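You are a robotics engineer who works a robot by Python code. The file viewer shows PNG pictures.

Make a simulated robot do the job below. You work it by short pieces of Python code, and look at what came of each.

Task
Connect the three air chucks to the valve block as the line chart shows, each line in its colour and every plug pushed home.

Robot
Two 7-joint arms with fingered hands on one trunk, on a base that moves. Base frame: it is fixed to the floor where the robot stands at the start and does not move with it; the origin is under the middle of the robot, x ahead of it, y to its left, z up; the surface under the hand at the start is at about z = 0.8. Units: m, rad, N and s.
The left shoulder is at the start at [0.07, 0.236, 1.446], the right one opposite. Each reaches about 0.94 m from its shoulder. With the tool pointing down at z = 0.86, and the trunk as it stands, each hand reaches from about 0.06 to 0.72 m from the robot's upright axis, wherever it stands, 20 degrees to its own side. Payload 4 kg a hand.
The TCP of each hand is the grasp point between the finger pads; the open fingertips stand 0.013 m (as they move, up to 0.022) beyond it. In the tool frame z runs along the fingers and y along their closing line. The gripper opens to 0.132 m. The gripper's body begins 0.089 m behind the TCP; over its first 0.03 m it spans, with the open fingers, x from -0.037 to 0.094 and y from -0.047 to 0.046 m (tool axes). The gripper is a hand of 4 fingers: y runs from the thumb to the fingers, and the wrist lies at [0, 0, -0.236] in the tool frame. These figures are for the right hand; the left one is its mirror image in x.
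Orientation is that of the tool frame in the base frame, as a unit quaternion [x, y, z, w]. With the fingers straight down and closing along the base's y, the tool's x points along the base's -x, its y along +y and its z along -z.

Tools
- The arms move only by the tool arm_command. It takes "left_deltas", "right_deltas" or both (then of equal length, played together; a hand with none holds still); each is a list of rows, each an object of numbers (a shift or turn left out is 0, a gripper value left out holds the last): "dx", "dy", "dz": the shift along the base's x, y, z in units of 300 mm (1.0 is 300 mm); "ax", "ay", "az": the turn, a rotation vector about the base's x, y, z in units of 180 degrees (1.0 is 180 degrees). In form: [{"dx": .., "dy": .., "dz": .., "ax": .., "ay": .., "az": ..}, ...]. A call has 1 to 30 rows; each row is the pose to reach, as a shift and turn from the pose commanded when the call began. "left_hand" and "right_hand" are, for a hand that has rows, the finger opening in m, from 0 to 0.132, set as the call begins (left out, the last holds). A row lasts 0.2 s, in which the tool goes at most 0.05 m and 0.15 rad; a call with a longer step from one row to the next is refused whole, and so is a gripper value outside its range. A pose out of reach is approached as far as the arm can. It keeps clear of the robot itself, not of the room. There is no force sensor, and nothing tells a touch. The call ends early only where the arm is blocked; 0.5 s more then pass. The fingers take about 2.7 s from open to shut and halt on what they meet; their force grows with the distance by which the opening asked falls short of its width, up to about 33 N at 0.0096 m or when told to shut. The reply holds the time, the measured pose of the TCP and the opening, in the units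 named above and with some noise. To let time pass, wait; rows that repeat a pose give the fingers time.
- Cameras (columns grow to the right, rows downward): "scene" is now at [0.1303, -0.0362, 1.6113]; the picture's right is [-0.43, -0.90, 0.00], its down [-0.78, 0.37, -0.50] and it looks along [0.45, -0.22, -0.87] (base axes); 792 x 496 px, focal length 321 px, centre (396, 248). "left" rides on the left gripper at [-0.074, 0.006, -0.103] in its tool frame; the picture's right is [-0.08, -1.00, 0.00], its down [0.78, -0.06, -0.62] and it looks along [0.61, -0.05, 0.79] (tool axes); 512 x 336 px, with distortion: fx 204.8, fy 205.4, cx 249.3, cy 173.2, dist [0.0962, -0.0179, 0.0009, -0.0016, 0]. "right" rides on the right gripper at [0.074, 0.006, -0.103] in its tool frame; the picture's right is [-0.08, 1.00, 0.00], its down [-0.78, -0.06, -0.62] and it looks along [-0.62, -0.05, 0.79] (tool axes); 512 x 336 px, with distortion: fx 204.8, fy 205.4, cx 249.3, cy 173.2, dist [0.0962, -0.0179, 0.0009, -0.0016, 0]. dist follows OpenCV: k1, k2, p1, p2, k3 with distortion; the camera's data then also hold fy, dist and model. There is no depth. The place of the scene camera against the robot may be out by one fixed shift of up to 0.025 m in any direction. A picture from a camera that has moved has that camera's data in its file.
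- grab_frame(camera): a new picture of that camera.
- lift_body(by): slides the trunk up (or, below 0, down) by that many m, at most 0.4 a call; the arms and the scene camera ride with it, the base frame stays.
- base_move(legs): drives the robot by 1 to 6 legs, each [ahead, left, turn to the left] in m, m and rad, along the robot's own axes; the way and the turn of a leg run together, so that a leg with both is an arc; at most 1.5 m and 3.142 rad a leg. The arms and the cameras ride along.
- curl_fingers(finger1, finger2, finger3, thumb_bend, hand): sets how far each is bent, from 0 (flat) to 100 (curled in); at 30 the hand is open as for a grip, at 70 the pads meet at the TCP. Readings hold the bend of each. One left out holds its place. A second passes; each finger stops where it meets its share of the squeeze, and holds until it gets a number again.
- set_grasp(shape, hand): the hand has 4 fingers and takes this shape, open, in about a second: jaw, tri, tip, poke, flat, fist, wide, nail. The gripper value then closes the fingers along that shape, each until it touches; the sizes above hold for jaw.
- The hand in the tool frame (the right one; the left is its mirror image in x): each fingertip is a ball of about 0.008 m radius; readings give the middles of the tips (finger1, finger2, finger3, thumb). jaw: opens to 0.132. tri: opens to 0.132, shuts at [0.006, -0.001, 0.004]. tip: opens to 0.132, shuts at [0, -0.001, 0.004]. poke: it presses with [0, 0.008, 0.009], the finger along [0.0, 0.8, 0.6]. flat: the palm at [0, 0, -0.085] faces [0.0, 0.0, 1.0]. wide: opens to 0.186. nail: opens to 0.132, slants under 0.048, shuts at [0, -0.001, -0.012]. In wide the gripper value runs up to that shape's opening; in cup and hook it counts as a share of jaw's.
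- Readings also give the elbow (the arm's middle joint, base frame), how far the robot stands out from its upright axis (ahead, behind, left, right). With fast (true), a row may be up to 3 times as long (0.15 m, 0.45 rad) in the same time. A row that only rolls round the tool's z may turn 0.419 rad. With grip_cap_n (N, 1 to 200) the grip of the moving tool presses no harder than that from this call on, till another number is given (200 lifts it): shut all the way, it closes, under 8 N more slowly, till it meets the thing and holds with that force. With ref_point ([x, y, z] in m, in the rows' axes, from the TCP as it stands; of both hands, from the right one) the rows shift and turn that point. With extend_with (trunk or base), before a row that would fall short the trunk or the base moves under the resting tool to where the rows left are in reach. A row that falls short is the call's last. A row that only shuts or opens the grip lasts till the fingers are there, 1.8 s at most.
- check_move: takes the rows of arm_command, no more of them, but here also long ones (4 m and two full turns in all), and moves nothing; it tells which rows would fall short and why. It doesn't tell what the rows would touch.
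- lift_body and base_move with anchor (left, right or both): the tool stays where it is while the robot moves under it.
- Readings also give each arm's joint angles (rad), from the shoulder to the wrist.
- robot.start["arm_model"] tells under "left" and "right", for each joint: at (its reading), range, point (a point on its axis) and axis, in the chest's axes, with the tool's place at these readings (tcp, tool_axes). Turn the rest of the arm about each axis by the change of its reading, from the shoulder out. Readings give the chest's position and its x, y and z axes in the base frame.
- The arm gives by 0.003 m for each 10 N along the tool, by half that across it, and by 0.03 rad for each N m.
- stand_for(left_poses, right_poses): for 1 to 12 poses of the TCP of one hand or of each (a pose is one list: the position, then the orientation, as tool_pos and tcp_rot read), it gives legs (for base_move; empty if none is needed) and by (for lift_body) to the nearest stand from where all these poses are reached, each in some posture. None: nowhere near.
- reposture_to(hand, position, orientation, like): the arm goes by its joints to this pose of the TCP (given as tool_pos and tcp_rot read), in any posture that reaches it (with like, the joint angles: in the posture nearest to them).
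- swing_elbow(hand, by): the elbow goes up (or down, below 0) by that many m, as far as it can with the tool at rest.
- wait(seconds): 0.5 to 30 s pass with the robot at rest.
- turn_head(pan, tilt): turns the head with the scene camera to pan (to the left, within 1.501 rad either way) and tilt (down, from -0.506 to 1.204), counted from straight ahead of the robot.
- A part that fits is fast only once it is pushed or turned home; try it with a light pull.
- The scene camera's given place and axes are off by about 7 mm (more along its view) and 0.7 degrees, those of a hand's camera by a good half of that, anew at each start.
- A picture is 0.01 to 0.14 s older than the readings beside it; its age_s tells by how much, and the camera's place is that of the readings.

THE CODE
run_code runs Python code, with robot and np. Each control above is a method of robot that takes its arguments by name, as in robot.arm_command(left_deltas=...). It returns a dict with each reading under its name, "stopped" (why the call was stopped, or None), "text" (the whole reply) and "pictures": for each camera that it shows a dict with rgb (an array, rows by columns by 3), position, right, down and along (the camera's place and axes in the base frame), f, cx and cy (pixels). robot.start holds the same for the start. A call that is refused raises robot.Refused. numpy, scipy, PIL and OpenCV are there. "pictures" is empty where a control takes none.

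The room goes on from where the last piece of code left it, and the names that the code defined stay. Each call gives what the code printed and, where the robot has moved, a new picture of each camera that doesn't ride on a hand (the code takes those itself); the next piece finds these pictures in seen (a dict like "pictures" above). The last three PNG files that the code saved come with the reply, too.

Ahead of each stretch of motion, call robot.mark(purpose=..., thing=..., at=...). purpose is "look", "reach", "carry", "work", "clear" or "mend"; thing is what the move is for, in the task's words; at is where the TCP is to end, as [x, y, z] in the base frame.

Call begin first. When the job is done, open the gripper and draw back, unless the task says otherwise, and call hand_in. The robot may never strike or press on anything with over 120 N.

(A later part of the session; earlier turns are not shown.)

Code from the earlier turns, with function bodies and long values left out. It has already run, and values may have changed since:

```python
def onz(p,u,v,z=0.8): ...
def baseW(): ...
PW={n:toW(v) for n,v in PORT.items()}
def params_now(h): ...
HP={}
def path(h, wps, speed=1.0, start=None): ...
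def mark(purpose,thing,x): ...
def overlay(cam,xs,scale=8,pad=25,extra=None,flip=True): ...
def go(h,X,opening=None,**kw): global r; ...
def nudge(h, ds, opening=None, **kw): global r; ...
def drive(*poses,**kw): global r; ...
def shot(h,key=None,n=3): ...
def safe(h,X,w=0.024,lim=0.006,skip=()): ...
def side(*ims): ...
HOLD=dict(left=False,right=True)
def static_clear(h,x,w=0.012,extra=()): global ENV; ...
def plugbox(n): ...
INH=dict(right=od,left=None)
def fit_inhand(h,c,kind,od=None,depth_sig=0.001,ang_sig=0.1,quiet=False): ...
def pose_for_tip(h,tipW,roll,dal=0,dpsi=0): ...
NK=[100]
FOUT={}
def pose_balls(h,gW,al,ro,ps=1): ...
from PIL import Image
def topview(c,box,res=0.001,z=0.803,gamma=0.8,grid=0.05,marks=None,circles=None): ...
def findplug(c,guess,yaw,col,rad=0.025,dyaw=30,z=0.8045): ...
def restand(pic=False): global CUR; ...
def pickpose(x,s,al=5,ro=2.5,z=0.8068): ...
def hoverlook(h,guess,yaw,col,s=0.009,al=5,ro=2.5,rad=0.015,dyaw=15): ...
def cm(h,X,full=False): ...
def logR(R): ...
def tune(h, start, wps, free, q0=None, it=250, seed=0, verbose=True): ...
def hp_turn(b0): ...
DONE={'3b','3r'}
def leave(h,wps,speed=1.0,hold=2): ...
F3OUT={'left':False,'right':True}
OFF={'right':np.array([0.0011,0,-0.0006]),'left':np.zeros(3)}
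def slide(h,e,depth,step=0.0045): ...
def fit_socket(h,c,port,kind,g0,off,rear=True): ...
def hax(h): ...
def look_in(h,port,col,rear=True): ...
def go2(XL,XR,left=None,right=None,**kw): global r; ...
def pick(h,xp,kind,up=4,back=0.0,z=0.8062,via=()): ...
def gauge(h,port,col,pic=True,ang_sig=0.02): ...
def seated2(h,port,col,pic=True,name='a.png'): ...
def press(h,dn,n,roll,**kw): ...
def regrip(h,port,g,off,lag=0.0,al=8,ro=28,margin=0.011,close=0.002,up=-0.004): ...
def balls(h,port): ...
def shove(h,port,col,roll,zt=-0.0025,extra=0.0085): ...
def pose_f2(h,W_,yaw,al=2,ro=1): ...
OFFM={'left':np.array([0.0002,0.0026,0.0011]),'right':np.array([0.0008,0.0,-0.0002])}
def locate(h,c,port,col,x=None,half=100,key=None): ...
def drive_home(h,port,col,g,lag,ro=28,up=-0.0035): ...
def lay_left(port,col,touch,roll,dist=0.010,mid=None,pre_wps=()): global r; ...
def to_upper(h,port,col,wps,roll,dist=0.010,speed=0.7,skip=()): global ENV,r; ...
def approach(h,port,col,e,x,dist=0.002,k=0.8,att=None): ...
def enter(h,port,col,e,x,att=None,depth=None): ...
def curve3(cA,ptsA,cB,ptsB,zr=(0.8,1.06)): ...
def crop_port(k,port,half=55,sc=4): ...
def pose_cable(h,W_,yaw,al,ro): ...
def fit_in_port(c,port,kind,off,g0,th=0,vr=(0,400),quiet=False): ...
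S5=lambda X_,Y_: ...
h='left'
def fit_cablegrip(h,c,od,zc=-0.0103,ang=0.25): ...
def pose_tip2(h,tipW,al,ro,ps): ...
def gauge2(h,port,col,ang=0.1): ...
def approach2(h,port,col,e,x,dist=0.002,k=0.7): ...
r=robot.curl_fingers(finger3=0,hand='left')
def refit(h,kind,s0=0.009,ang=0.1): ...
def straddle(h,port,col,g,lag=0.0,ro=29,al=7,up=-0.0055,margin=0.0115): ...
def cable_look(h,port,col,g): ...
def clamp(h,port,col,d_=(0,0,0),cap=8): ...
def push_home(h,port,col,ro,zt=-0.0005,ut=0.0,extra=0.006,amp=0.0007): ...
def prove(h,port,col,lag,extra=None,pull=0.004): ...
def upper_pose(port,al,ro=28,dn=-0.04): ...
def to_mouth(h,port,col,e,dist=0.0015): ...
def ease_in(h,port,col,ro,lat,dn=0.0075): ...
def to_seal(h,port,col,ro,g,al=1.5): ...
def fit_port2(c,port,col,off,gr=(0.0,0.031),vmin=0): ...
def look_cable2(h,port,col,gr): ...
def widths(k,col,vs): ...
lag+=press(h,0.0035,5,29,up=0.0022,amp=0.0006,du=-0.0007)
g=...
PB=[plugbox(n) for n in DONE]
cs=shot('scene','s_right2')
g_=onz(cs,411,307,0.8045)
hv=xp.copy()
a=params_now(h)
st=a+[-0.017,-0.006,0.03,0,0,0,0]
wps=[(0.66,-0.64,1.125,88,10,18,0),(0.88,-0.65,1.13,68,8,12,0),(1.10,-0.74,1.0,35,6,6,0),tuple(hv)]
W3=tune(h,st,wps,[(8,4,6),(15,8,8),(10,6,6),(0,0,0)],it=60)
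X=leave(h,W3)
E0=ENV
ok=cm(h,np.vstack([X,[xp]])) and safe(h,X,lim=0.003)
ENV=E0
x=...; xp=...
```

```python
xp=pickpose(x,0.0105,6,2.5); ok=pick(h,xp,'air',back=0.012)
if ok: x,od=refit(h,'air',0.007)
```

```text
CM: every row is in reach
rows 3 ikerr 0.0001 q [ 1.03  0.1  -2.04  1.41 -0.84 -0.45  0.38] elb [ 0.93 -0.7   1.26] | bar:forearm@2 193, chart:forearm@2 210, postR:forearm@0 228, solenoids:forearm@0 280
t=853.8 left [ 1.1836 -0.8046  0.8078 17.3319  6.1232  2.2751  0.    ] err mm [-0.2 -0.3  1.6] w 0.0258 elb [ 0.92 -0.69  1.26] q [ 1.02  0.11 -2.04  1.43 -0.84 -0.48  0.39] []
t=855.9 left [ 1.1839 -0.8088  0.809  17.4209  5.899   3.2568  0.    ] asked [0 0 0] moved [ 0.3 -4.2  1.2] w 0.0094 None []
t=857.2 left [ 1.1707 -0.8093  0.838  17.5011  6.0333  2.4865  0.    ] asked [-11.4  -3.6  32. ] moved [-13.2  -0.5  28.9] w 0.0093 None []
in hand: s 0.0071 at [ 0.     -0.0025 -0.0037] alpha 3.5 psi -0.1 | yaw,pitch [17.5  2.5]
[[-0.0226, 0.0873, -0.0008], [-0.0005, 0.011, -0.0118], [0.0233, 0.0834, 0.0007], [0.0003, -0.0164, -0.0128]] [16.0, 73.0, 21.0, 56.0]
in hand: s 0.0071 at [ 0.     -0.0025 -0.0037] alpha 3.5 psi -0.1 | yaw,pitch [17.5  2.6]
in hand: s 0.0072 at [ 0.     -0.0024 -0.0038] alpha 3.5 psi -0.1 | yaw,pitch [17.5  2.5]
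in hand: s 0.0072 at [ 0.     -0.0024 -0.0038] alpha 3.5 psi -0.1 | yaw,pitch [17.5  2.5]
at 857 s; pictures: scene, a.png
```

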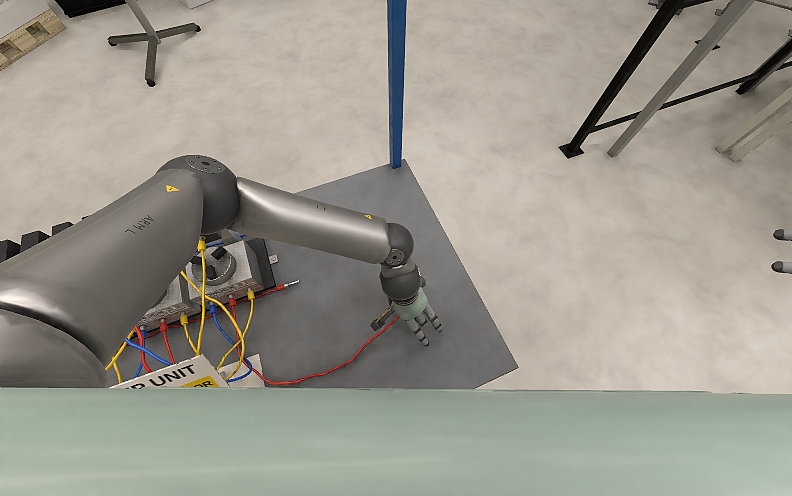

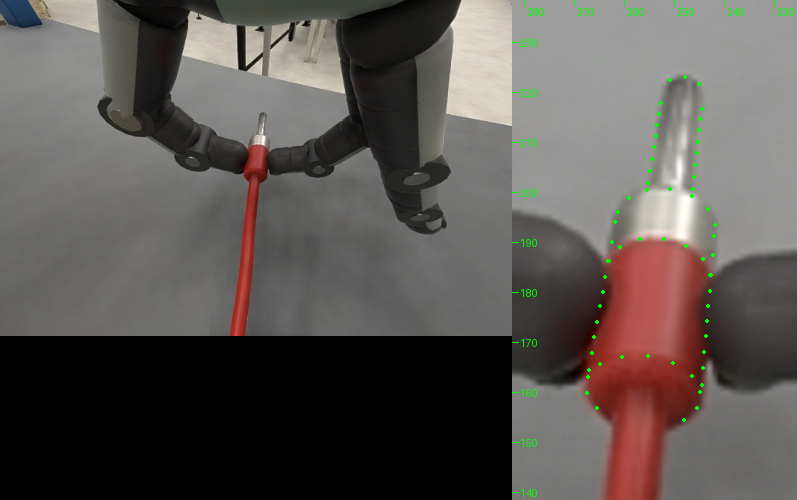

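```python
pre=pose_for_tip(h,PW['D']+[0,-0.013,0]-OFFM[h],28,dal=-6); xs=params_now(h)
wps=[(1.15,-0.72,0.92,35,5,5,0),(1.06,-0.625,1.04,65,8,8,0),(0.90,-0.625,1.125,88,10,12,0),(0.78,-0.64,1.125,96,10,17,0),(0.58,-0.645,1.085,96,4,25,0)]
W3=tune(h,xs,wps+[tuple(pre)],[(8,4,4),(10,6,8),(10,6,8),(8,5,6),(4,3,3),(0,0,0)],it=60)
X=path(h,W3[:4],speed=0.7); XX=path(h,W3,speed=0.7); E0=ENV; ENV=E0+PB; ok=cm(h,XX) and safe(h,XX,0.008,lim=0.008); ENV=E0
if ok:
    mark('carry','red air hose of chuck 3 to port D',pre); go(h,X,opening=0.0,grip_cap_n=15); print(r['left_fingertips'])
    p=robot.grab_frame(camera='scene'); Image.fromarray(p['pictures']['scene']['rgb'][170:400,0:340]).resize((1360,920),Image.LANCZOS).save('b.png')
```

```text
cost 0.04 its 59
[[35, 5, 5], [65, 8, 8], [88, 10, 12], [96, 10, 17], [96, 4, 25], [90, -3, 28]]
CM: every row is in reach
rows 30 ikerr 0.0 q [ 1.29  1.76 -1.83  1.45 -1.03  0.61  0.11] elb [ 0.49 -0.87  1.45] | bar:plug@29 16, plugF:f3@29 26, plugE:f3@29 31, solenoids:box@29 32
t=861.9 left [ 0.781  -0.6412  1.1237 95.7773  9.8912 16.893   0.    ] err mm [ 1.  -1.2 -1.3] w 0.0065 elb [ 0.48 -0.88  1.45] q [ 1.45  1.81 -1.63  2.37 -1.09 -0.11  1.05] []
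[[-0.0224, 0.0786, 0.0037], [-0.0005, 0.011, -0.0118], [0.0239, 0.076, 0.0038], [0.0004, -0.0143, -0.0131]]
at 862 s; pictures: scene, b.png
```

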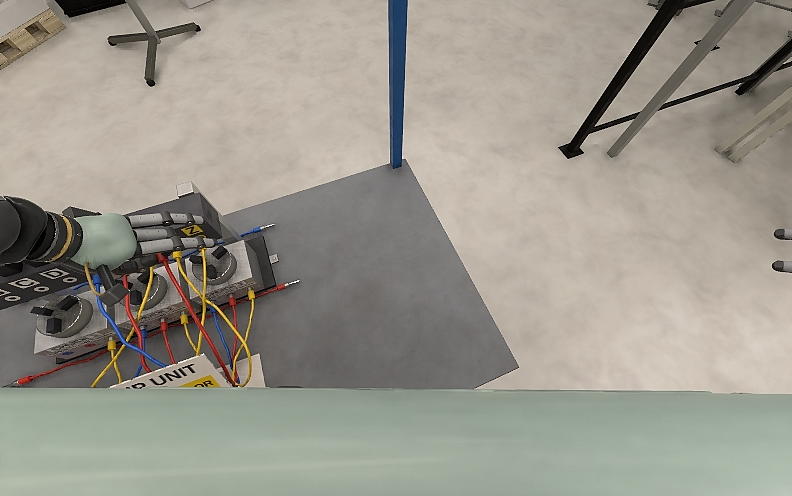

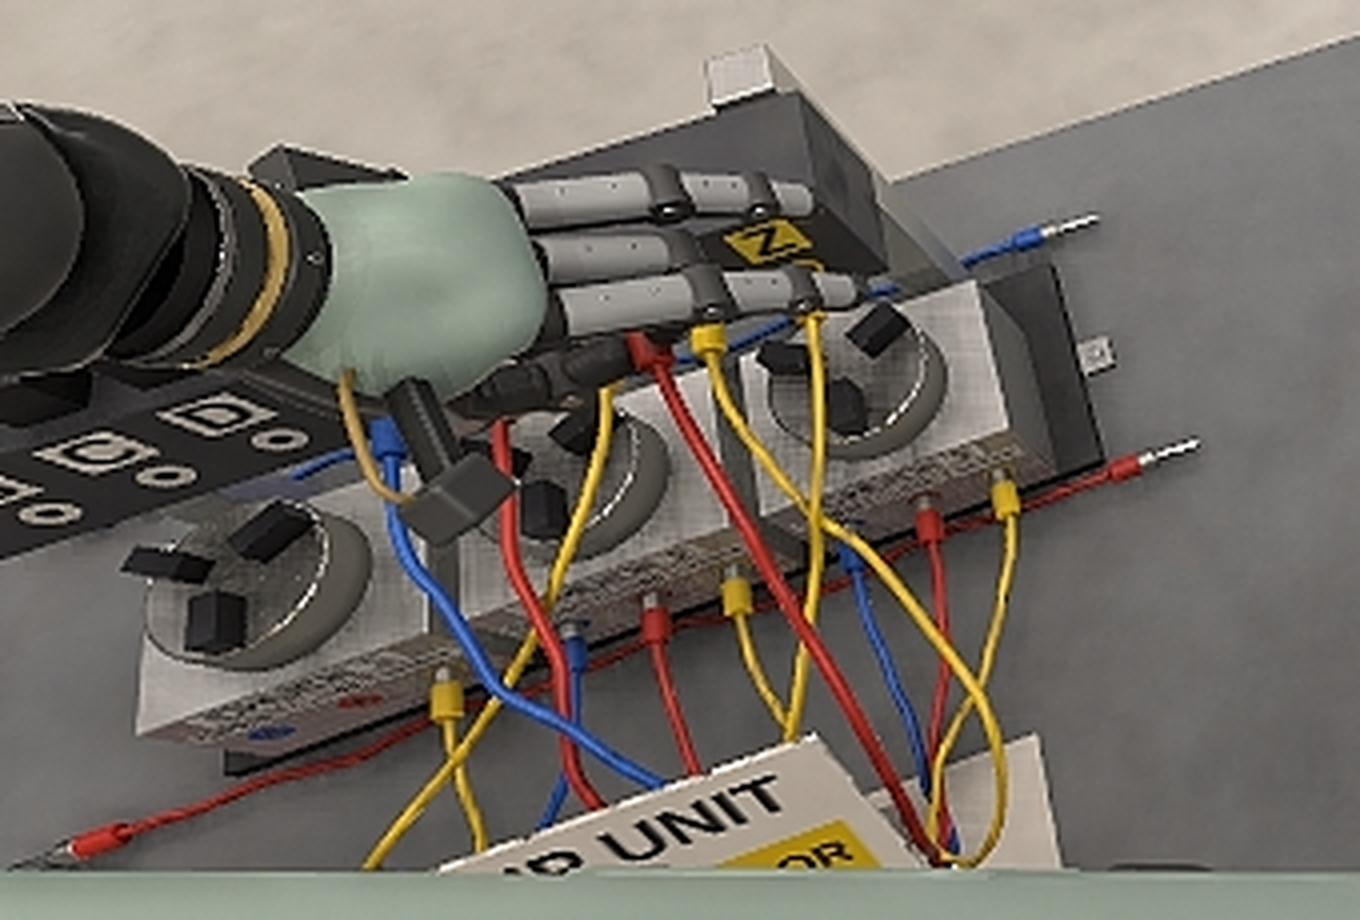

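```python
X=path(h,[(0.68,-0.645,1.105,96,7,22,0),(0.575,-0.643,1.078,95,3,26,0)],speed=0.6); go(h,X); print(r['left_fingertips'])
c=shot(h,'l_d0'); x,od=fit_inhand(h,c,'air',od=INH[h],depth_sig=0.0005,ang_sig=0.2); side(Image.fromarray(c['rgb']).rotate(180),overlay(c,[x],5,15)).save('a.png')
p=robot.grab_frame(camera='scene'); Image.fromarray(p['pictures']['scene']['rgb'][170:400,0:340]).resize((1360,920),Image.LANCZOS).save('b.png')
```

```text
t=864.4 left [ 0.5742 -0.6421  1.0813 95.505   3.0713 25.8653  0.    ] err mm [-0.8  0.9  3.3] w 0.0065 elb [ 0.47 -0.94  1.47] q [ 1.35  1.98 -1.76  1.73 -1.    0.45  0.29] []
[[-0.0224, 0.0786, 0.0037], [-0.0003, 0.0108, -0.0108], [0.0239, 0.076, 0.0038], [0.0004, -0.0143, -0.0131]]
in hand: s 0.0081 at [ 0.     -0.0022 -0.0036] alpha -0.3 psi 0.9 | yaw,pitch [97.8  2.6]
at 864 s; pictures: scene, a.png, b.png
```

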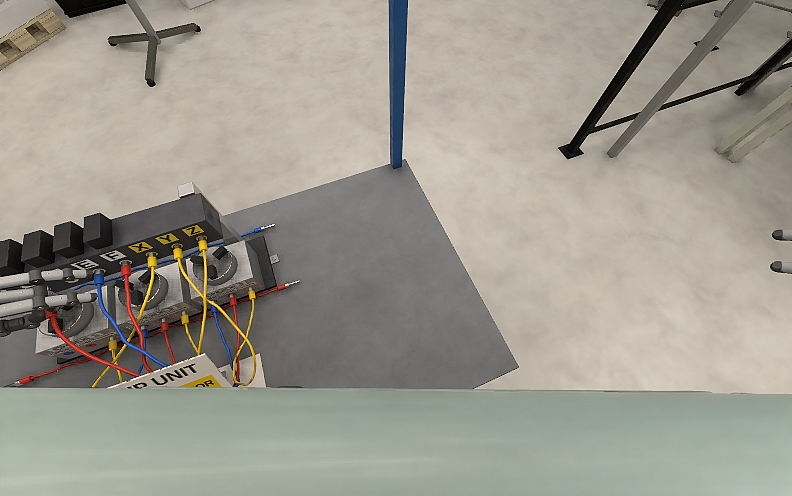

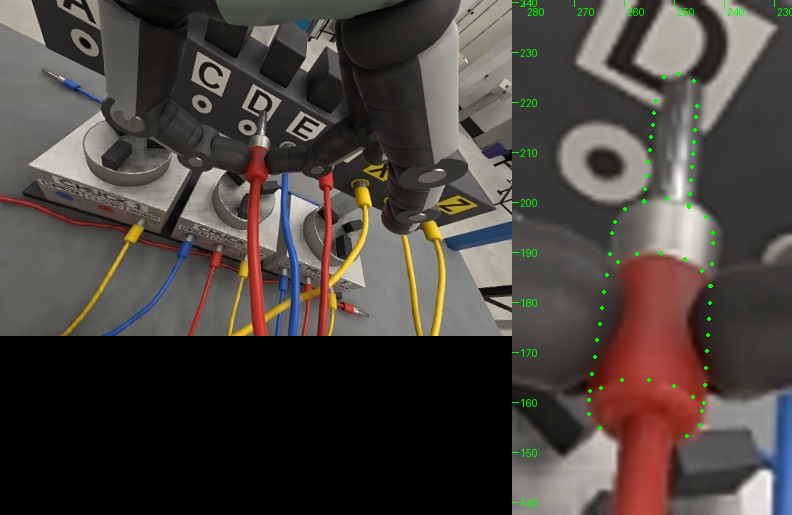

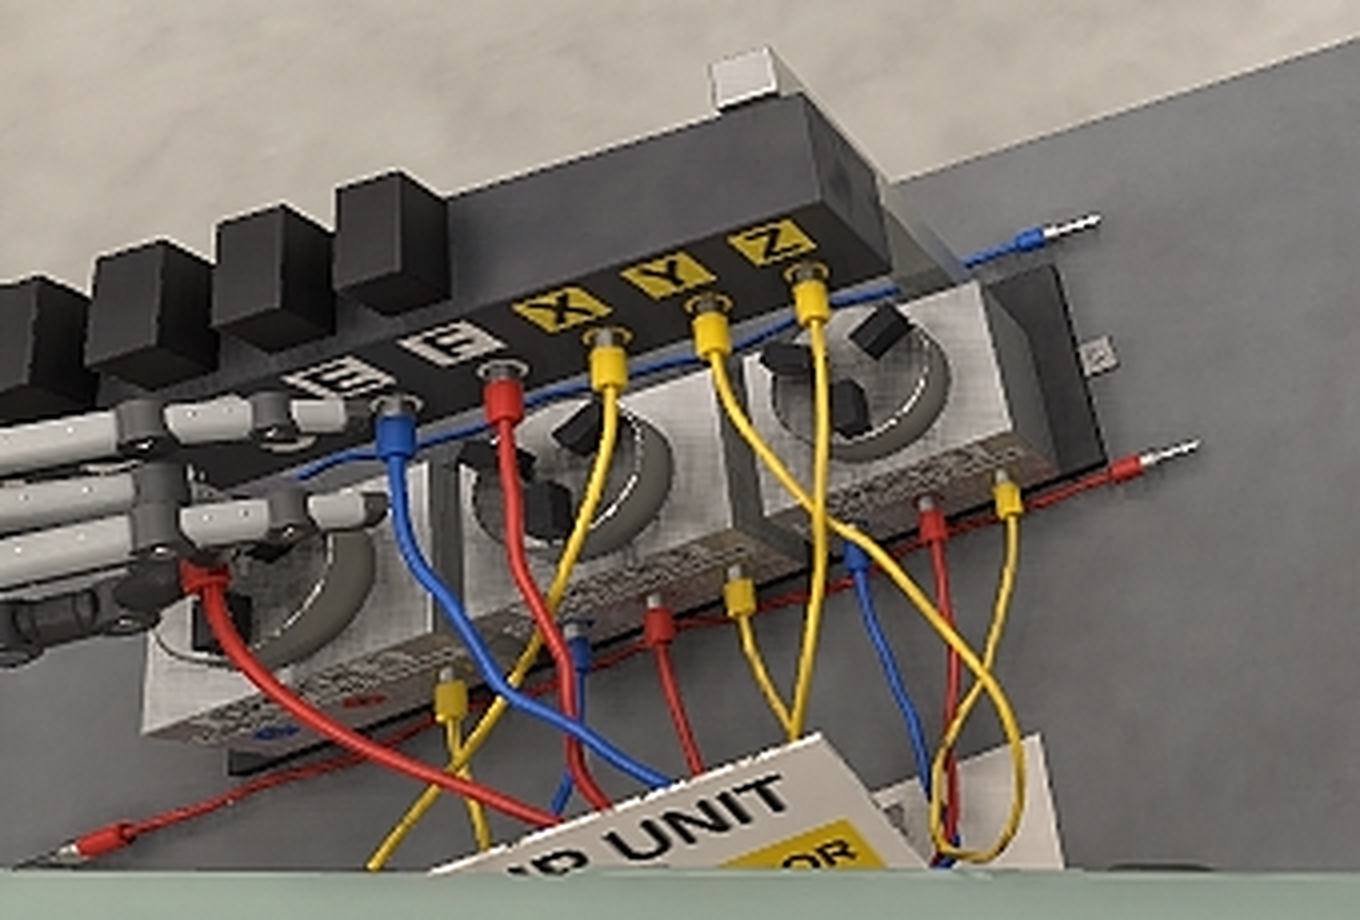

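```python
INH[h]=od; pre=pose_for_tip(h,PW['D']+[0,-0.011,-0.001]-np.array([0.0003,0.0028,0.0007]),28); print(np.round(pre,4))
X=path(h,[tuple(pre+[-0.002,-0.008,0.014,1,1,-1,0]),tuple(pre)],speed=0.55); E0=ENV; ENV=E0+PB; ok=cm(h,X) and safe(h,X,0.008,lim=0.005); ENV=E0
if ok:
    go(h,X); OFF[h]=OFFM[h].copy(); e,off,x,c=gauge(h,'D','r',ang_sig=0.2); Image.open('a.png').save('b.png')
    if np.hypot(e[0],e[2])<0.006 and -0.016<e[1]<-0.005:
        mark('work','red plug into port D',np.r_[PW['D']+[0,-0.038,0]]); e,off,x,c=to_mouth(h,'D','r',e)
```

```text
[ 0.5654 -0.6249  1.0394 90.     -0.2866 28.      0.9426]
CM: every row is in reach
rows 4 ikerr 0.0001 q [ 1.3   1.78 -1.85  1.49 -0.97  0.58  0.13] elb [ 0.48 -0.87  1.46] | bar:plug@3 14, plugF:f3@3 22, plugE:f3@3 23, solenoids:box@3 35
t=865.8 left [ 0.5641 -0.6252  1.0383 89.8517 -0.3566 28.0413  0.9426] err mm [-1.3 -0.3 -1. ] w 0.0065 elb [ 0.48 -0.87  1.46] q [ 1.28  1.79 -1.83  1.49 -0.97  0.59  0.12] []
in hand: s 0.0084 at [ 0.     -0.0019 -0.0038] alpha -0.1 psi 0.5 | yaw,pitch [89.3  0. ]
rings ['C', 'D'] off [0.7 2.8 0.5] sd [0.1 0.5 0.3] res 0.3
l236 tip-port mm [ -0.1 -11.6  -1.9]
t=867.3 left [ 0.5663 -0.6133  1.0387 89.6593 -0.2123 28.0471  0.9426] asked [ 0.9 11.8  0.2] moved [ 2.2 11.8  0.4] w 0.0065 None []
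in hand: s 0.0085 at [ 0.     -0.0019 -0.0039] alpha -0.0 psi 0.5 | yaw,pitch [89.2  0. ]
rings ['C', 'D'] off [-0.4  2.7  0.1] sd [0.1 0.4 0.3] res 0.2
l237 tip-port mm [ 1.1  0.1 -1.9]
with bias [ 0.3 -1.6 -0.2]
at 867 s; pictures: scene, b.png, a.png
```

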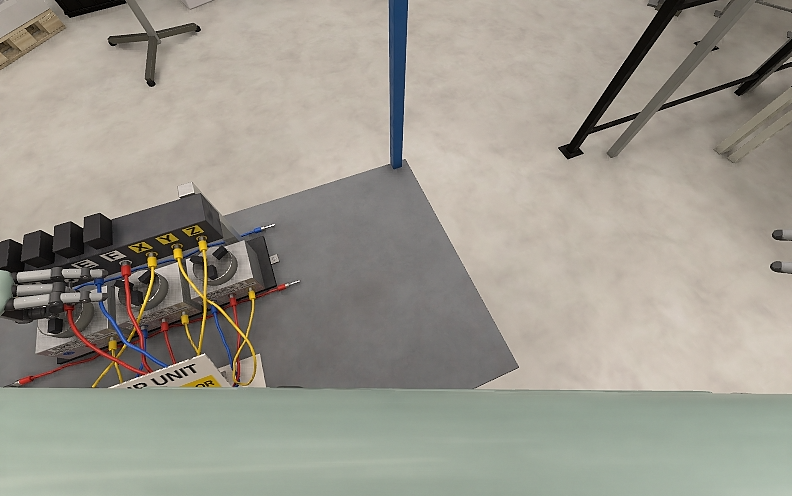

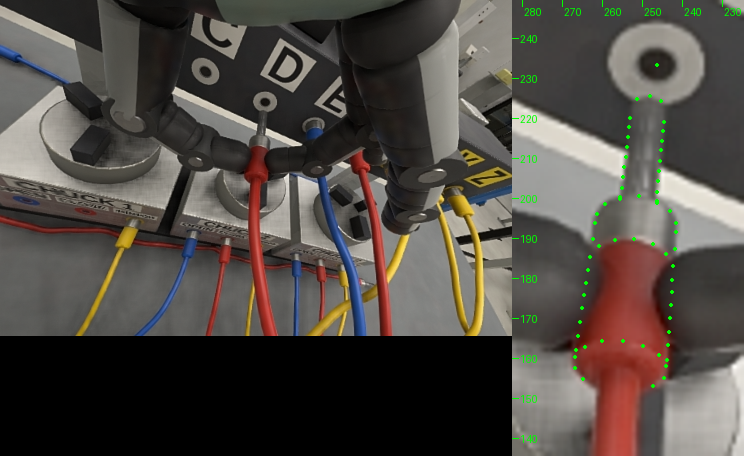

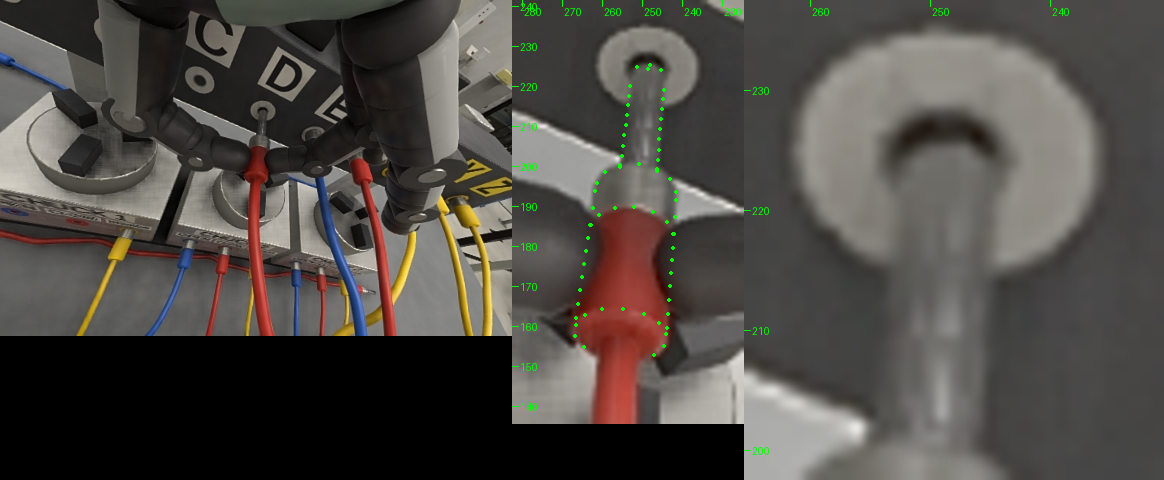

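```python
g,lag=ease_in(h,'D','r',28,[-0.0005,0,0.0002])
if g<0.027 and lag<0.003: g=to_seal(h,'D','r',28,g+0.0022,al=3)
```

```text
t=868.7 left [ 0.5664 -0.6052  1.0387 89.755  -0.2893 28.0332  0.9426] asked [-0.5  7.5  0.2] moved [0.1 8.1 0. ] w 0.0061 None []
rings ['C', 'D'] off [-0.6  2.1 -0. ] sd [0.1 0.5 0.4] res 0.2
l238 D gap mm 25.4 q 0.91 | G [ -0.3 -43.2  -2.2] balls [ -3.4 -43.2   4.4]
lag -0.6 [[-0.0224, 0.0786, 0.0037], [-0.0003, 0.0108, -0.0108], [0.0239, 0.076, 0.0038], [0.0004, -0.0143, -0.0131]]
t=870.4 [ 0.5656 -0.5986  1.04   90.8463  2.3249 28.3815  0.9426] asked [0.8 9.6 1.2] moved [-0.8  7.   1.3] None
rings ['C', 'D'] off [ 0.6  2.3 -0.1] sd [0.1 0.5 0.4] res 0.1
l239 D gap mm 18.2 q 0.82 | G [  0.1 -36.   -1. ] balls [ -3.  -36.4   5.6]
[[-0.0224, 0.0786, 0.0037], [-0.0003, 0.0108, -0.0108], [0.0239, 0.076, 0.0038], [0.0004, -0.0143, -0.0131]] bar:f3 4, solenoids:f3 13, plugE:f2 16, plugF:f3 22, plugX:f3 61
at 870 s; pictures: scene, a.png, b.png
```

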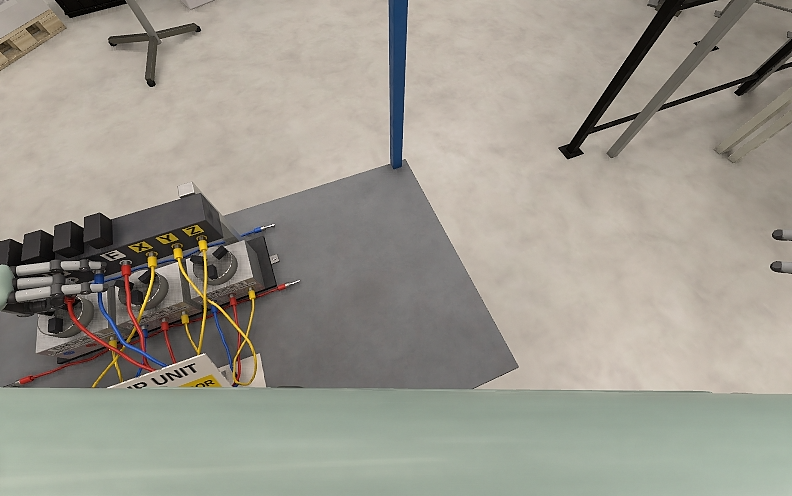

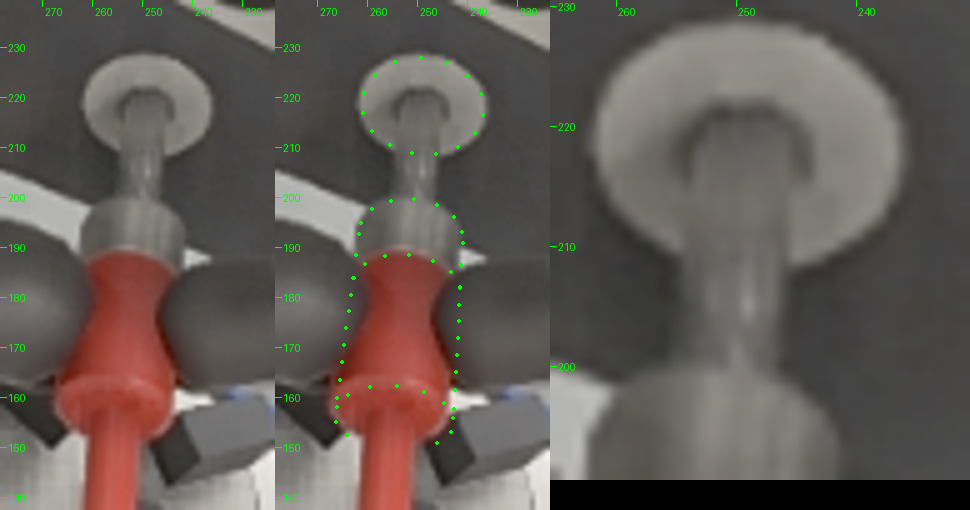

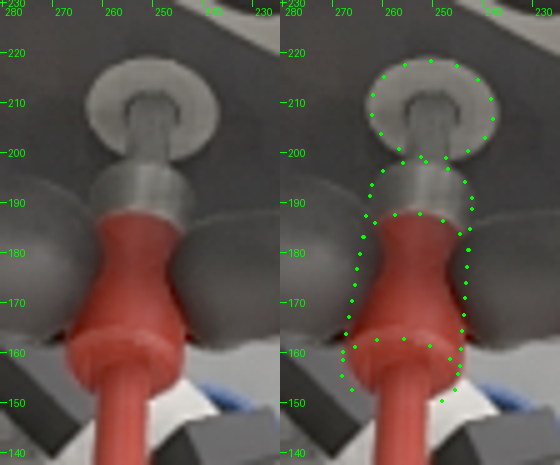

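```python
def straddle(h,port,col,g,lag=0.0,ro=29,al=7,up=-0.0055,du=0.0,margin=0.0115):
    if lag>0.002: nudge(h,[[0,-lag*0.6,0],[0,-lag,0]])
    a=params_now(h); ey,ez=hax(h); tgt=PW[port]-OFF[h]+[du,-(g+0.029+margin),up]; b=pose_balls(h,tgt,al,ro); rows=[a,a]
    for kn,kd,ks in((0.0,0.35,0.8),(0.08,0.6,1),(0.45,0.85,0.8),(0.85,1,0.6),(1,1,0.4)):
        m=a+(b-a)*kd; m[1]=a[1]+(b[1]-a[1])*kn; m[:3]-=ey*0.0012*ks; rows.append(m)
    HOLD[h]=False; F3OUT[h]=False; go(h,np.array(rows),opening=0.022,grip_cap_n=200)
    xx,o,d=look_cable2(h,port,col,(g-0.005,0.03)); print('widths',[(float(a_),float(b_)) for a_,b_ in widths(h[0]+str(NK[0]),col,(180,172,164,156,148,140))]); return xx,o,d
OFF[h]=np.array([0.0002,0.0026,0.0004]); xx,o_,d_=straddle(h,'D','r',0.018,lag=0.0021,up=-0.0085,du=0.0038)
```

```text
t=870.8 left [ 0.5659 -0.5986  1.0397 90.7969  2.401  28.4109  0.9426] asked [ 0.  -2.1  0. ] moved [ 0.2 -0.  -0.3] w 0.0063 None []
t=873.8 left [ 0.5717 -0.6207  1.0251 89.4571  7.5313 28.6593  1.    ] err mm [-0.8  0.3 -0.1] w 0.0219 elb [ 0.48 -0.9   1.46] q [ 1.32  1.87 -1.94  1.59 -0.74  0.54  0.2 ] []
rings ['C', 'D'] off [1.3 2.2 0.4] sd [0.1 0.6 0.3] res 0.5
l240 D gap mm 29.0 q 0.69 | G [  6.9 -57.6 -15.3] balls [  3.7 -58.6  -8.8]
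coarse 17.5 [98. 12.] | rear [  5.2 -47.4  -8. ] gap 19.4 yaw,pitch [96.4  9.4] sd [0.3 0.8 0.6]
rear in tool mm [11.1 -0.8 -9.9] dir [ 1.   -0.04 -0.07]
widths [(251.2, 9.0), (251.2, 9.1), (250.9, 9.4), (249.7, 11.6), (249.3, 11.6), (249.1, 10.9)]
at 874 s; pictures: scene, a.png
```

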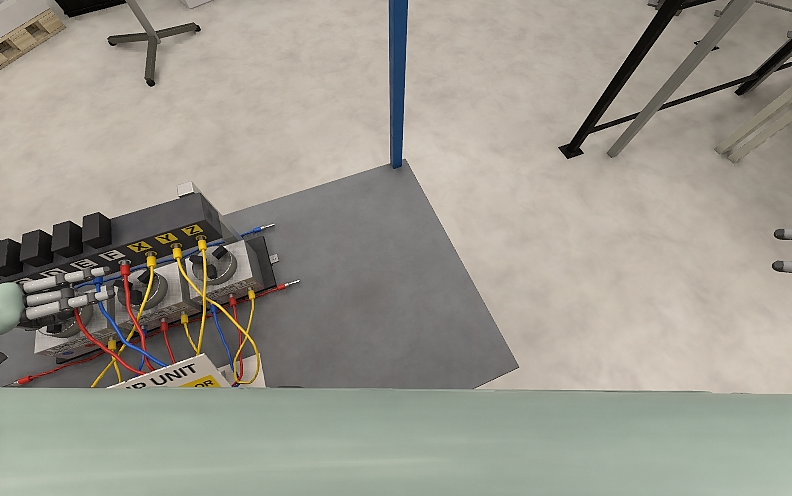

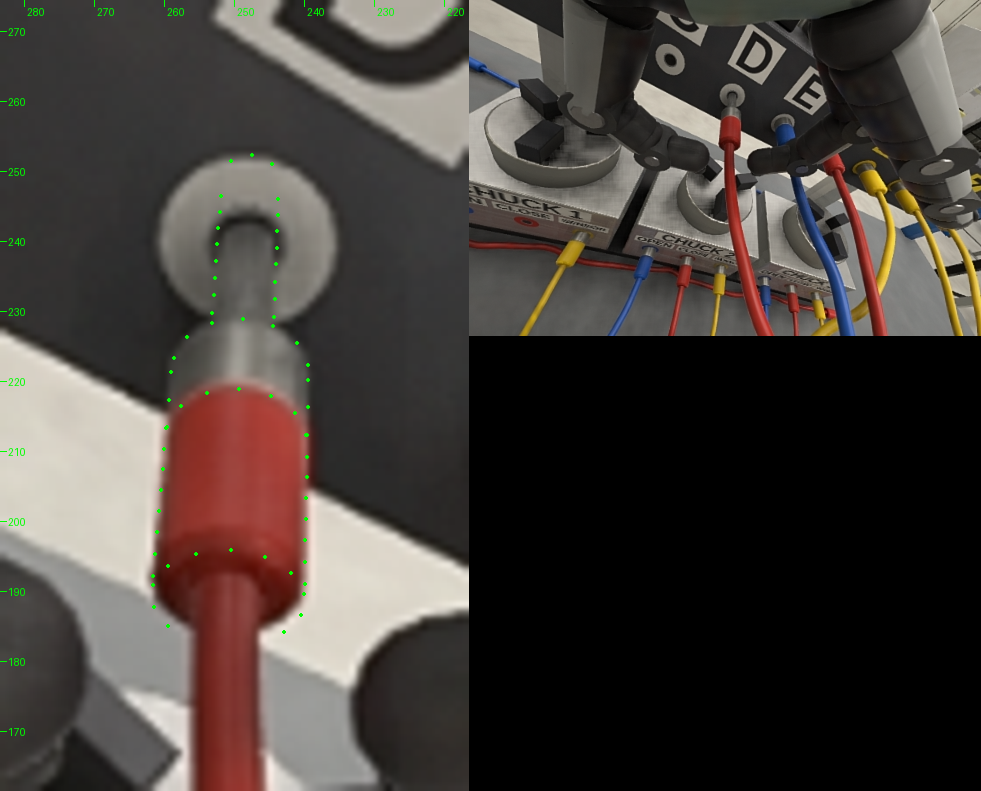

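```python
ey,ez=hax(h); sep,g=clamp(h,'D','r',ey*0.0006+[0,0.0008,0]); Image.open('a.png').save('b.png')
if sep>0.0198:
    OFF[h]=np.array([0.0005,0.0026,0.0005]); g,lag=push_home(h,'D','r',29,zt=0.0005,extra=0.0075)
```

```text
t=876.5 left [ 0.5729 -0.6195  1.0262 89.4213  7.4474 28.7817  1.    ] asked [0.5 0.8 0.3] moved [1.2 1.1 1.1] w 0.001 None []
tips [-0.0002  0.0085 -0.0105] [ 0.0006 -0.0114 -0.012 ] sep 19.9
rings ['C', 'D'] off [ 0.2  1.9 -0.2] sd [0.1 0.6 0.3] res 0.3
l241 D gap mm 28.8 q 0.76 | G [  7.  -56.8 -14.8] balls [  3.9 -57.7  -8.3]
t=879.0 left [ 0.5683 -0.5977  1.0307 89.8189  7.0183 28.6341  1.    ] asked [-4.1 28.7  8.1] moved [-4.6 21.8  4.5] w 0.0002 None []
rings ['C', 'D'] off [0.9 2.7 2.3] sd [0.1 0.5 0.3] res 0.5
l242 D gap mm 0.8 q 0.78 | G [  3.1 -34.2  -7.8] balls [ -0.1 -35.1  -1.2]
lag 6.9 [[-0.0226, 0.0892, -0.0011], [-0.0002, 0.0085, -0.0105], [0.0238, 0.0777, 0.004], [0.0006, -0.0114, -0.012]] bar:f3 4, plugE:f2 10, solenoids:f3 15, plugF:f3 17, plugX:f3 57
at 879 s; pictures: scene, b.png, a.png
```

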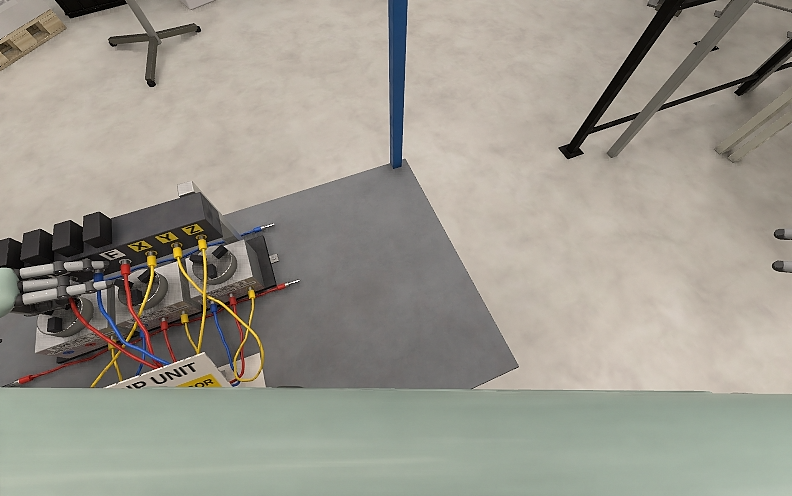

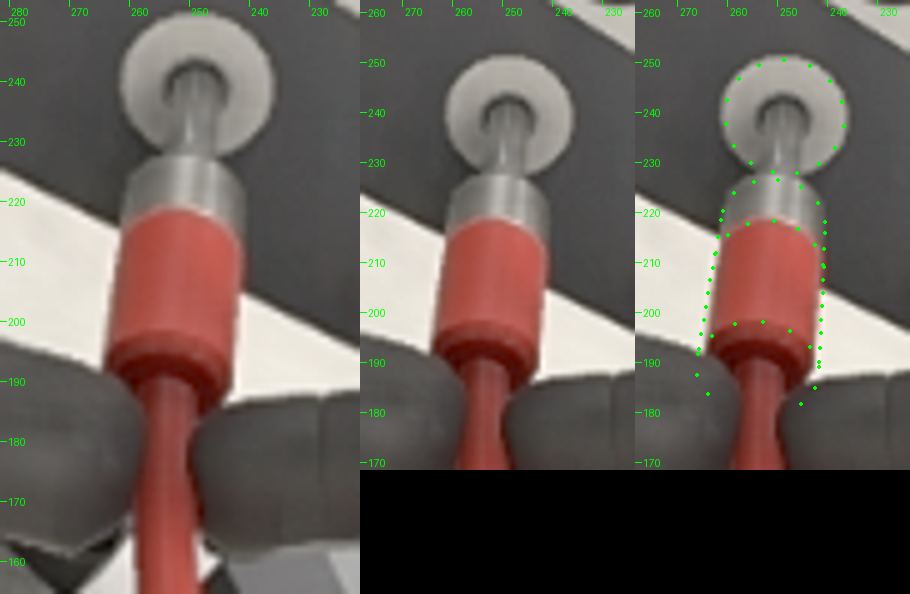

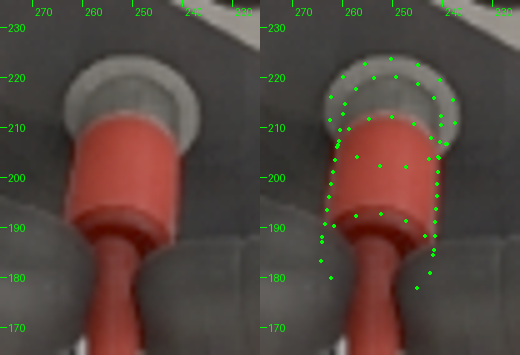

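```python
g=prove(h,'D','r',lag); print(DONE); PB=[plugbox(n) for n in DONE]
FO=dict(FOUT); FOUT.update({'f1':0.102,'f3':0.102})
for dy,al,ro in[(0,6,2.5),(0,2,2.5),(-10,2,3.5),(-10,5,3.5),(-15,3,3.5),(-15,6,3.5),(-20,5,3.5)]:
    xq=pickpose(np.array([0.302,-0.622,0.8045,np.radians(179)]),0.011,al,ro); xq[3]+=dy; print(dy,al,ro,static_clear('left',xq,0.024,PB))
FOUT.clear(); FOUT.update(FO)
```

```text
t=880.8 left [ 0.5684 -0.6001  1.0332 89.4098  7.4489 28.6269  1.    ] asked [  0.  -10.9   0. ] moved [ 0.1 -2.4  2.5] w 0.0003 None []
rings ['C', 'D'] off [1.2 2.  0.1] sd [0.1 0.6 0.3] res 1.0
l243 D gap mm 1.2 q 0.75 | G [  3.5 -37.2  -7.5] balls [  0.3 -38.1  -1. ]
[[-0.0226, 0.0892, -0.0011], [-0.0002, 0.0085, -0.0105], [0.0235, 0.0807, 0.0031], [0.0006, -0.0114, -0.012]]
{'3r', '2r', 'F', '3b', '2y', 'Z', '2b', '1y', 'X', '3y', 'E', 'D', 'Y'}
0 6 2.5 blocks:cam -6, table:thumb -0, chuck:cam 33, chuck:cam 35, plate:f1 35
0 2 2.5 blocks:cam -2, table:thumb -0, plate:f1 36, chuck:cam 38, chuck:cam 40
-10 2 3.5 table:thumb -1, blocks:cam 12, plate:f1 19, chuck:cam 49, chuck:cam 50
-10 5 3.5 table:thumb -1, blocks:cam 11, plate:f1 19, chuck:cam 46, chuck:cam 48
-15 3 3.5 table:thumb -1, plate:f1 11, blocks:cam 19, chuck:cam 54, chuck:cam 56
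-15 6 3.5 table:thumb -1, plate:f1 11, blocks:cam 19, chuck:cam 51, chuck:cam 54
-20 5 3.5 table:thumb -1, plate:f1 3, blocks:cam 26, postL:f1 55, chuck:cam 59
at 881 s; pictures: scene, a.png
```

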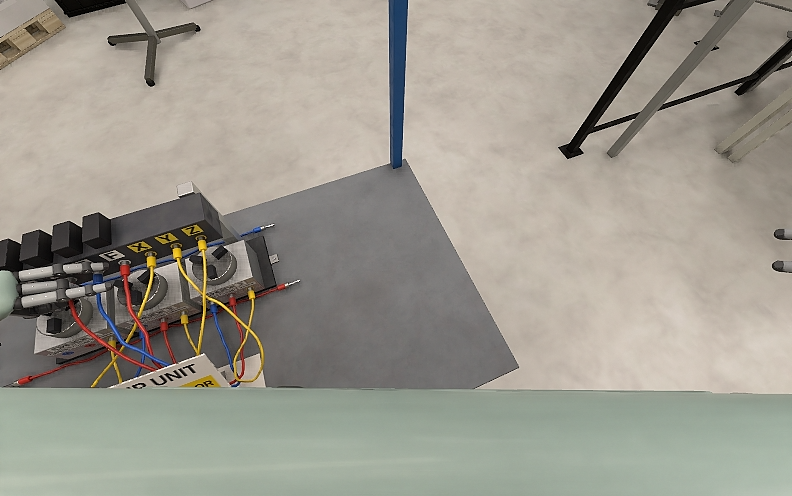

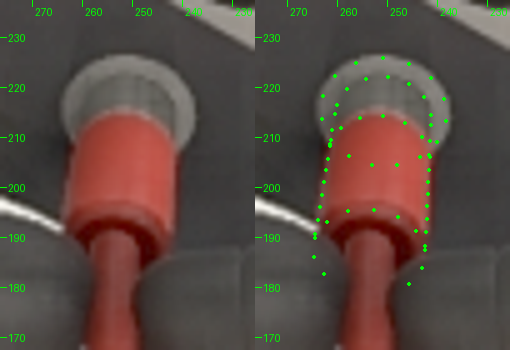

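```python
X=leave(h,[(0.525,-0.645,1.11,95,8,16,0)])
if cm(h,X) and safe(h,X,lim=0.002):
    mark('clear','red air hose of chuck 3',X[-1]); go(h,X,opening=0.024,grip_cap_n=200)
    b0=baseW(); mark('reach','red air hose of chuck 1',np.array([0.292,-0.622,0.807])); hp=HP['left'].copy(); drive((0.53,-1.18,90),anchor='left'); hp_turn(b0); HP['left']=hp; restand()
    print(np.round(params_now(h),3),r['text'][-200:]); cs=shot('scene','s_left'); topview(cs,(-0.15,0.65,-1.03,-0.33),0.0007).save('a.png')
```

```text
CM: every row is in reach
rows 7 ikerr 0.0 q [ 1.28  2.07 -1.62  1.8  -1.04  0.31  0.28] elb [ 0.47 -0.97  1.49] | bar:f3@0 10, solenoids:f3@0 21, jaw:thumb@0 91, postL:palm@0 93
t=883.5 left [ 0.5268 -0.6465  1.1098 95.2649  8.0647 16.0731  0.    ] err mm [ 1.8 -1.5 -0.2] w 0.0241 elb [ 0.47 -0.97  1.49] q [ 1.29  2.09 -1.62  1.81 -1.04  0.3   0.28] []
base [ 0.5394 -1.1795  1.5689] None
[ 0.532 -0.647  1.11  95.08   7.896 16.049  0.   ] 1]
stands out: [0.573, 0.288, 0.414, 0.699]
chest position: [1.1274, -0.617, 1.45]
chest axes: [[-0.5973, 0.802, -0.0024], [-0.802, -0.5973, 0.002], [0.0002, 0.0031, 1.0]]
head pan, tilt: [0.0, 1.098]
at 894 s; pictures: scene, a.png
```

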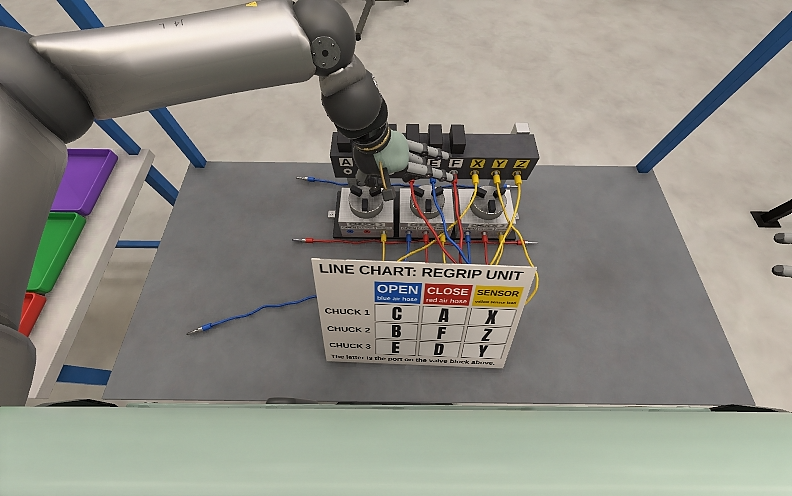

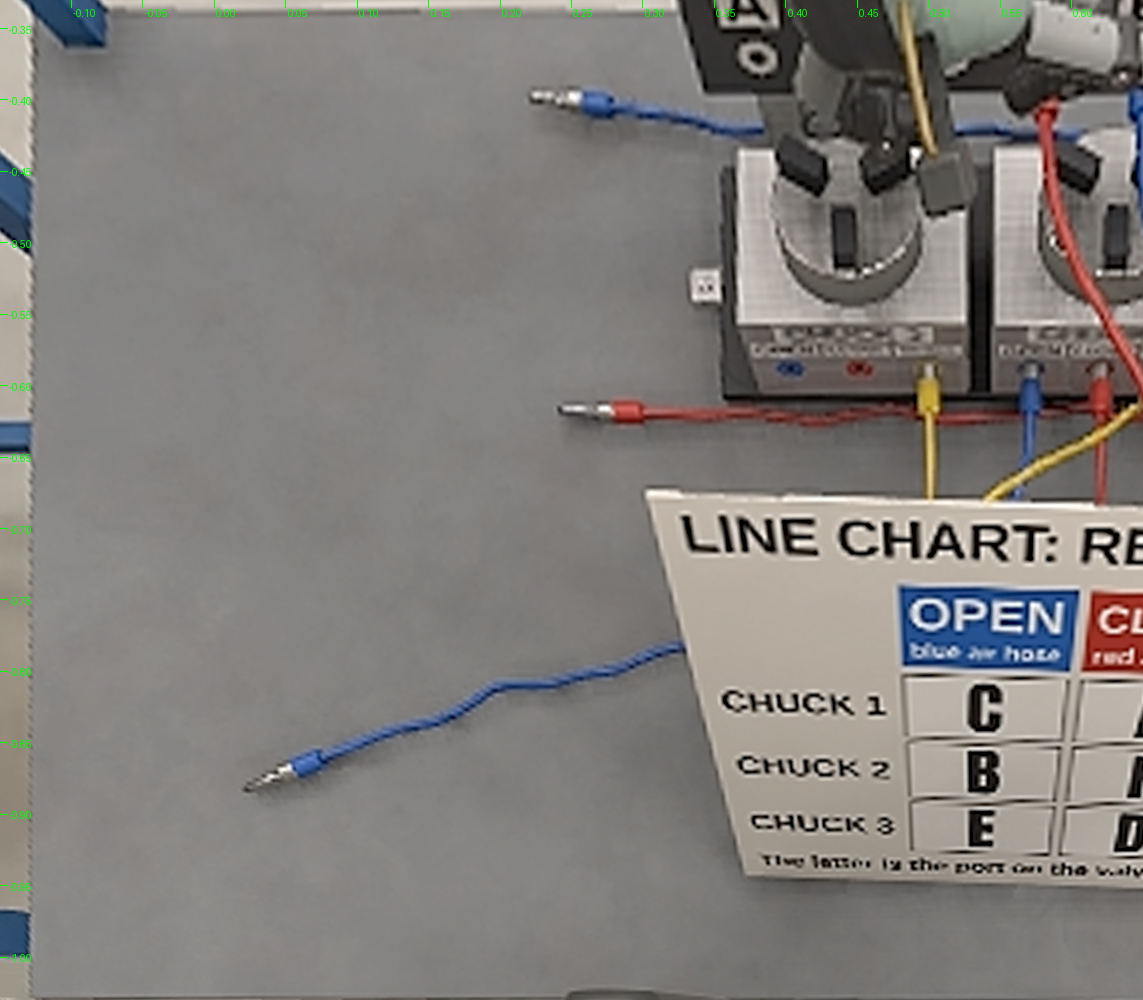

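```python
x=findplug(cs,np.array([0.300,-0.619]),179,'r',0.012,15); xp=pickpose(x,0.011,4,3); xp[3]=170; hv=xp.copy(); hv[2]=0.85; hv[1]-=0.004
X=path(h,[(0.40,-0.665,1.06,120,7,10,0),(0.30,-0.65,0.95,158,5,5,0),tuple(hv)],speed=0.9); E0=ENV; ENV=E0+PB; ok=cm(h,np.vstack([X,[xp]])) and safe(h,X,lim=0.008); ENV=E0
if ok:
    go(h,X); x,xp=hoverlook(h,x[:2],179,'r',0.011,4,3)
```

```text
plug [ 0.2998 -0.6199  0.8045] yaw 176.5 | coarse [ 0.3    -0.6205] 169 score 9.8 sd [0.49 0.7 ]
CM: every row is in reach
rows 14 ikerr 0.0 q [ 1.06  0.53 -1.68  1.12 -1.02 -0.32  1.95] elb [ 0.16 -0.83  1.29] | bar:f3@6 5, blocks:cam@13 35, solenoids:f3@4 36, table:thumb@13 43
HELD BACK
at 894 s; pictures: scene
```

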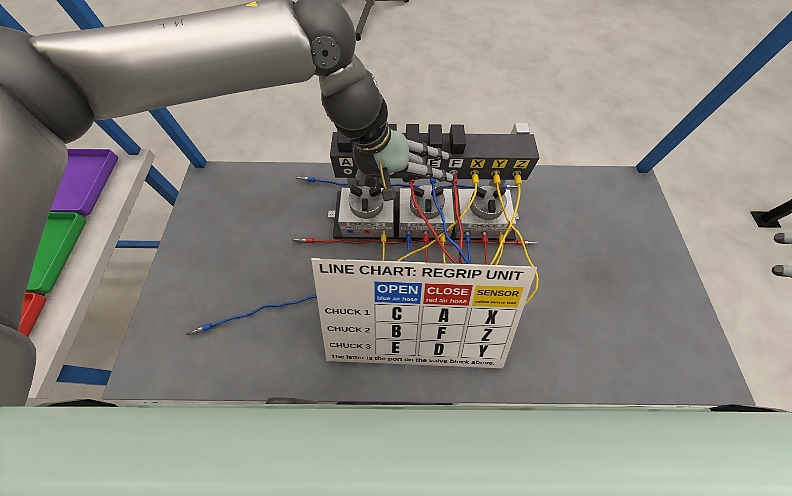

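```python
X=path(h,[(0.37,-0.665,1.07,112,7,10,0),(0.285,-0.66,0.96,152,5,5,0),tuple(hv)],speed=0.9); E0=ENV; ENV=E0+PB; ok=cm(h,np.vstack([X,[xp]])) and safe(h,X,lim=0.012); ENV=E0
if ok:
    go(h,X); x,xp=hoverlook(h,x[:2],179,'r',0.011,4,3)
```

```text
CM: every row is in reach
rows 15 ikerr 0.0 q [ 1.06  0.53 -1.67  1.12 -1.03 -0.32  1.94] elb [ 0.16 -0.83  1.29] | bar:f3@6 18, blocks:cam@14 35, solenoids:f3@5 41, table:thumb@14 43
t=897.6 left [  0.2897  -0.624    0.8505 170.1759   3.9981   3.0983   0.    ] err mm [ 0.9 -0.8  0.5] w 0.0241 elb [ 0.15 -0.83  1.29] q [ 1.07  0.55 -1.69  1.16 -1.02 -0.32  1.97] []
plug [ 0.3018 -0.6214  0.8043] yaw 180.4 | coarse [ 0.2998 -0.6214] 179 score 12.8 sd [0.39 0.17]
pick [  0.2908  -0.6215   0.8068 180.4487   4.       3.       0.    ] now [  0.2897  -0.624    0.8505 170.1759   3.9981   3.0983   0.    ]
at 898 s; pictures: scene, a.png
```

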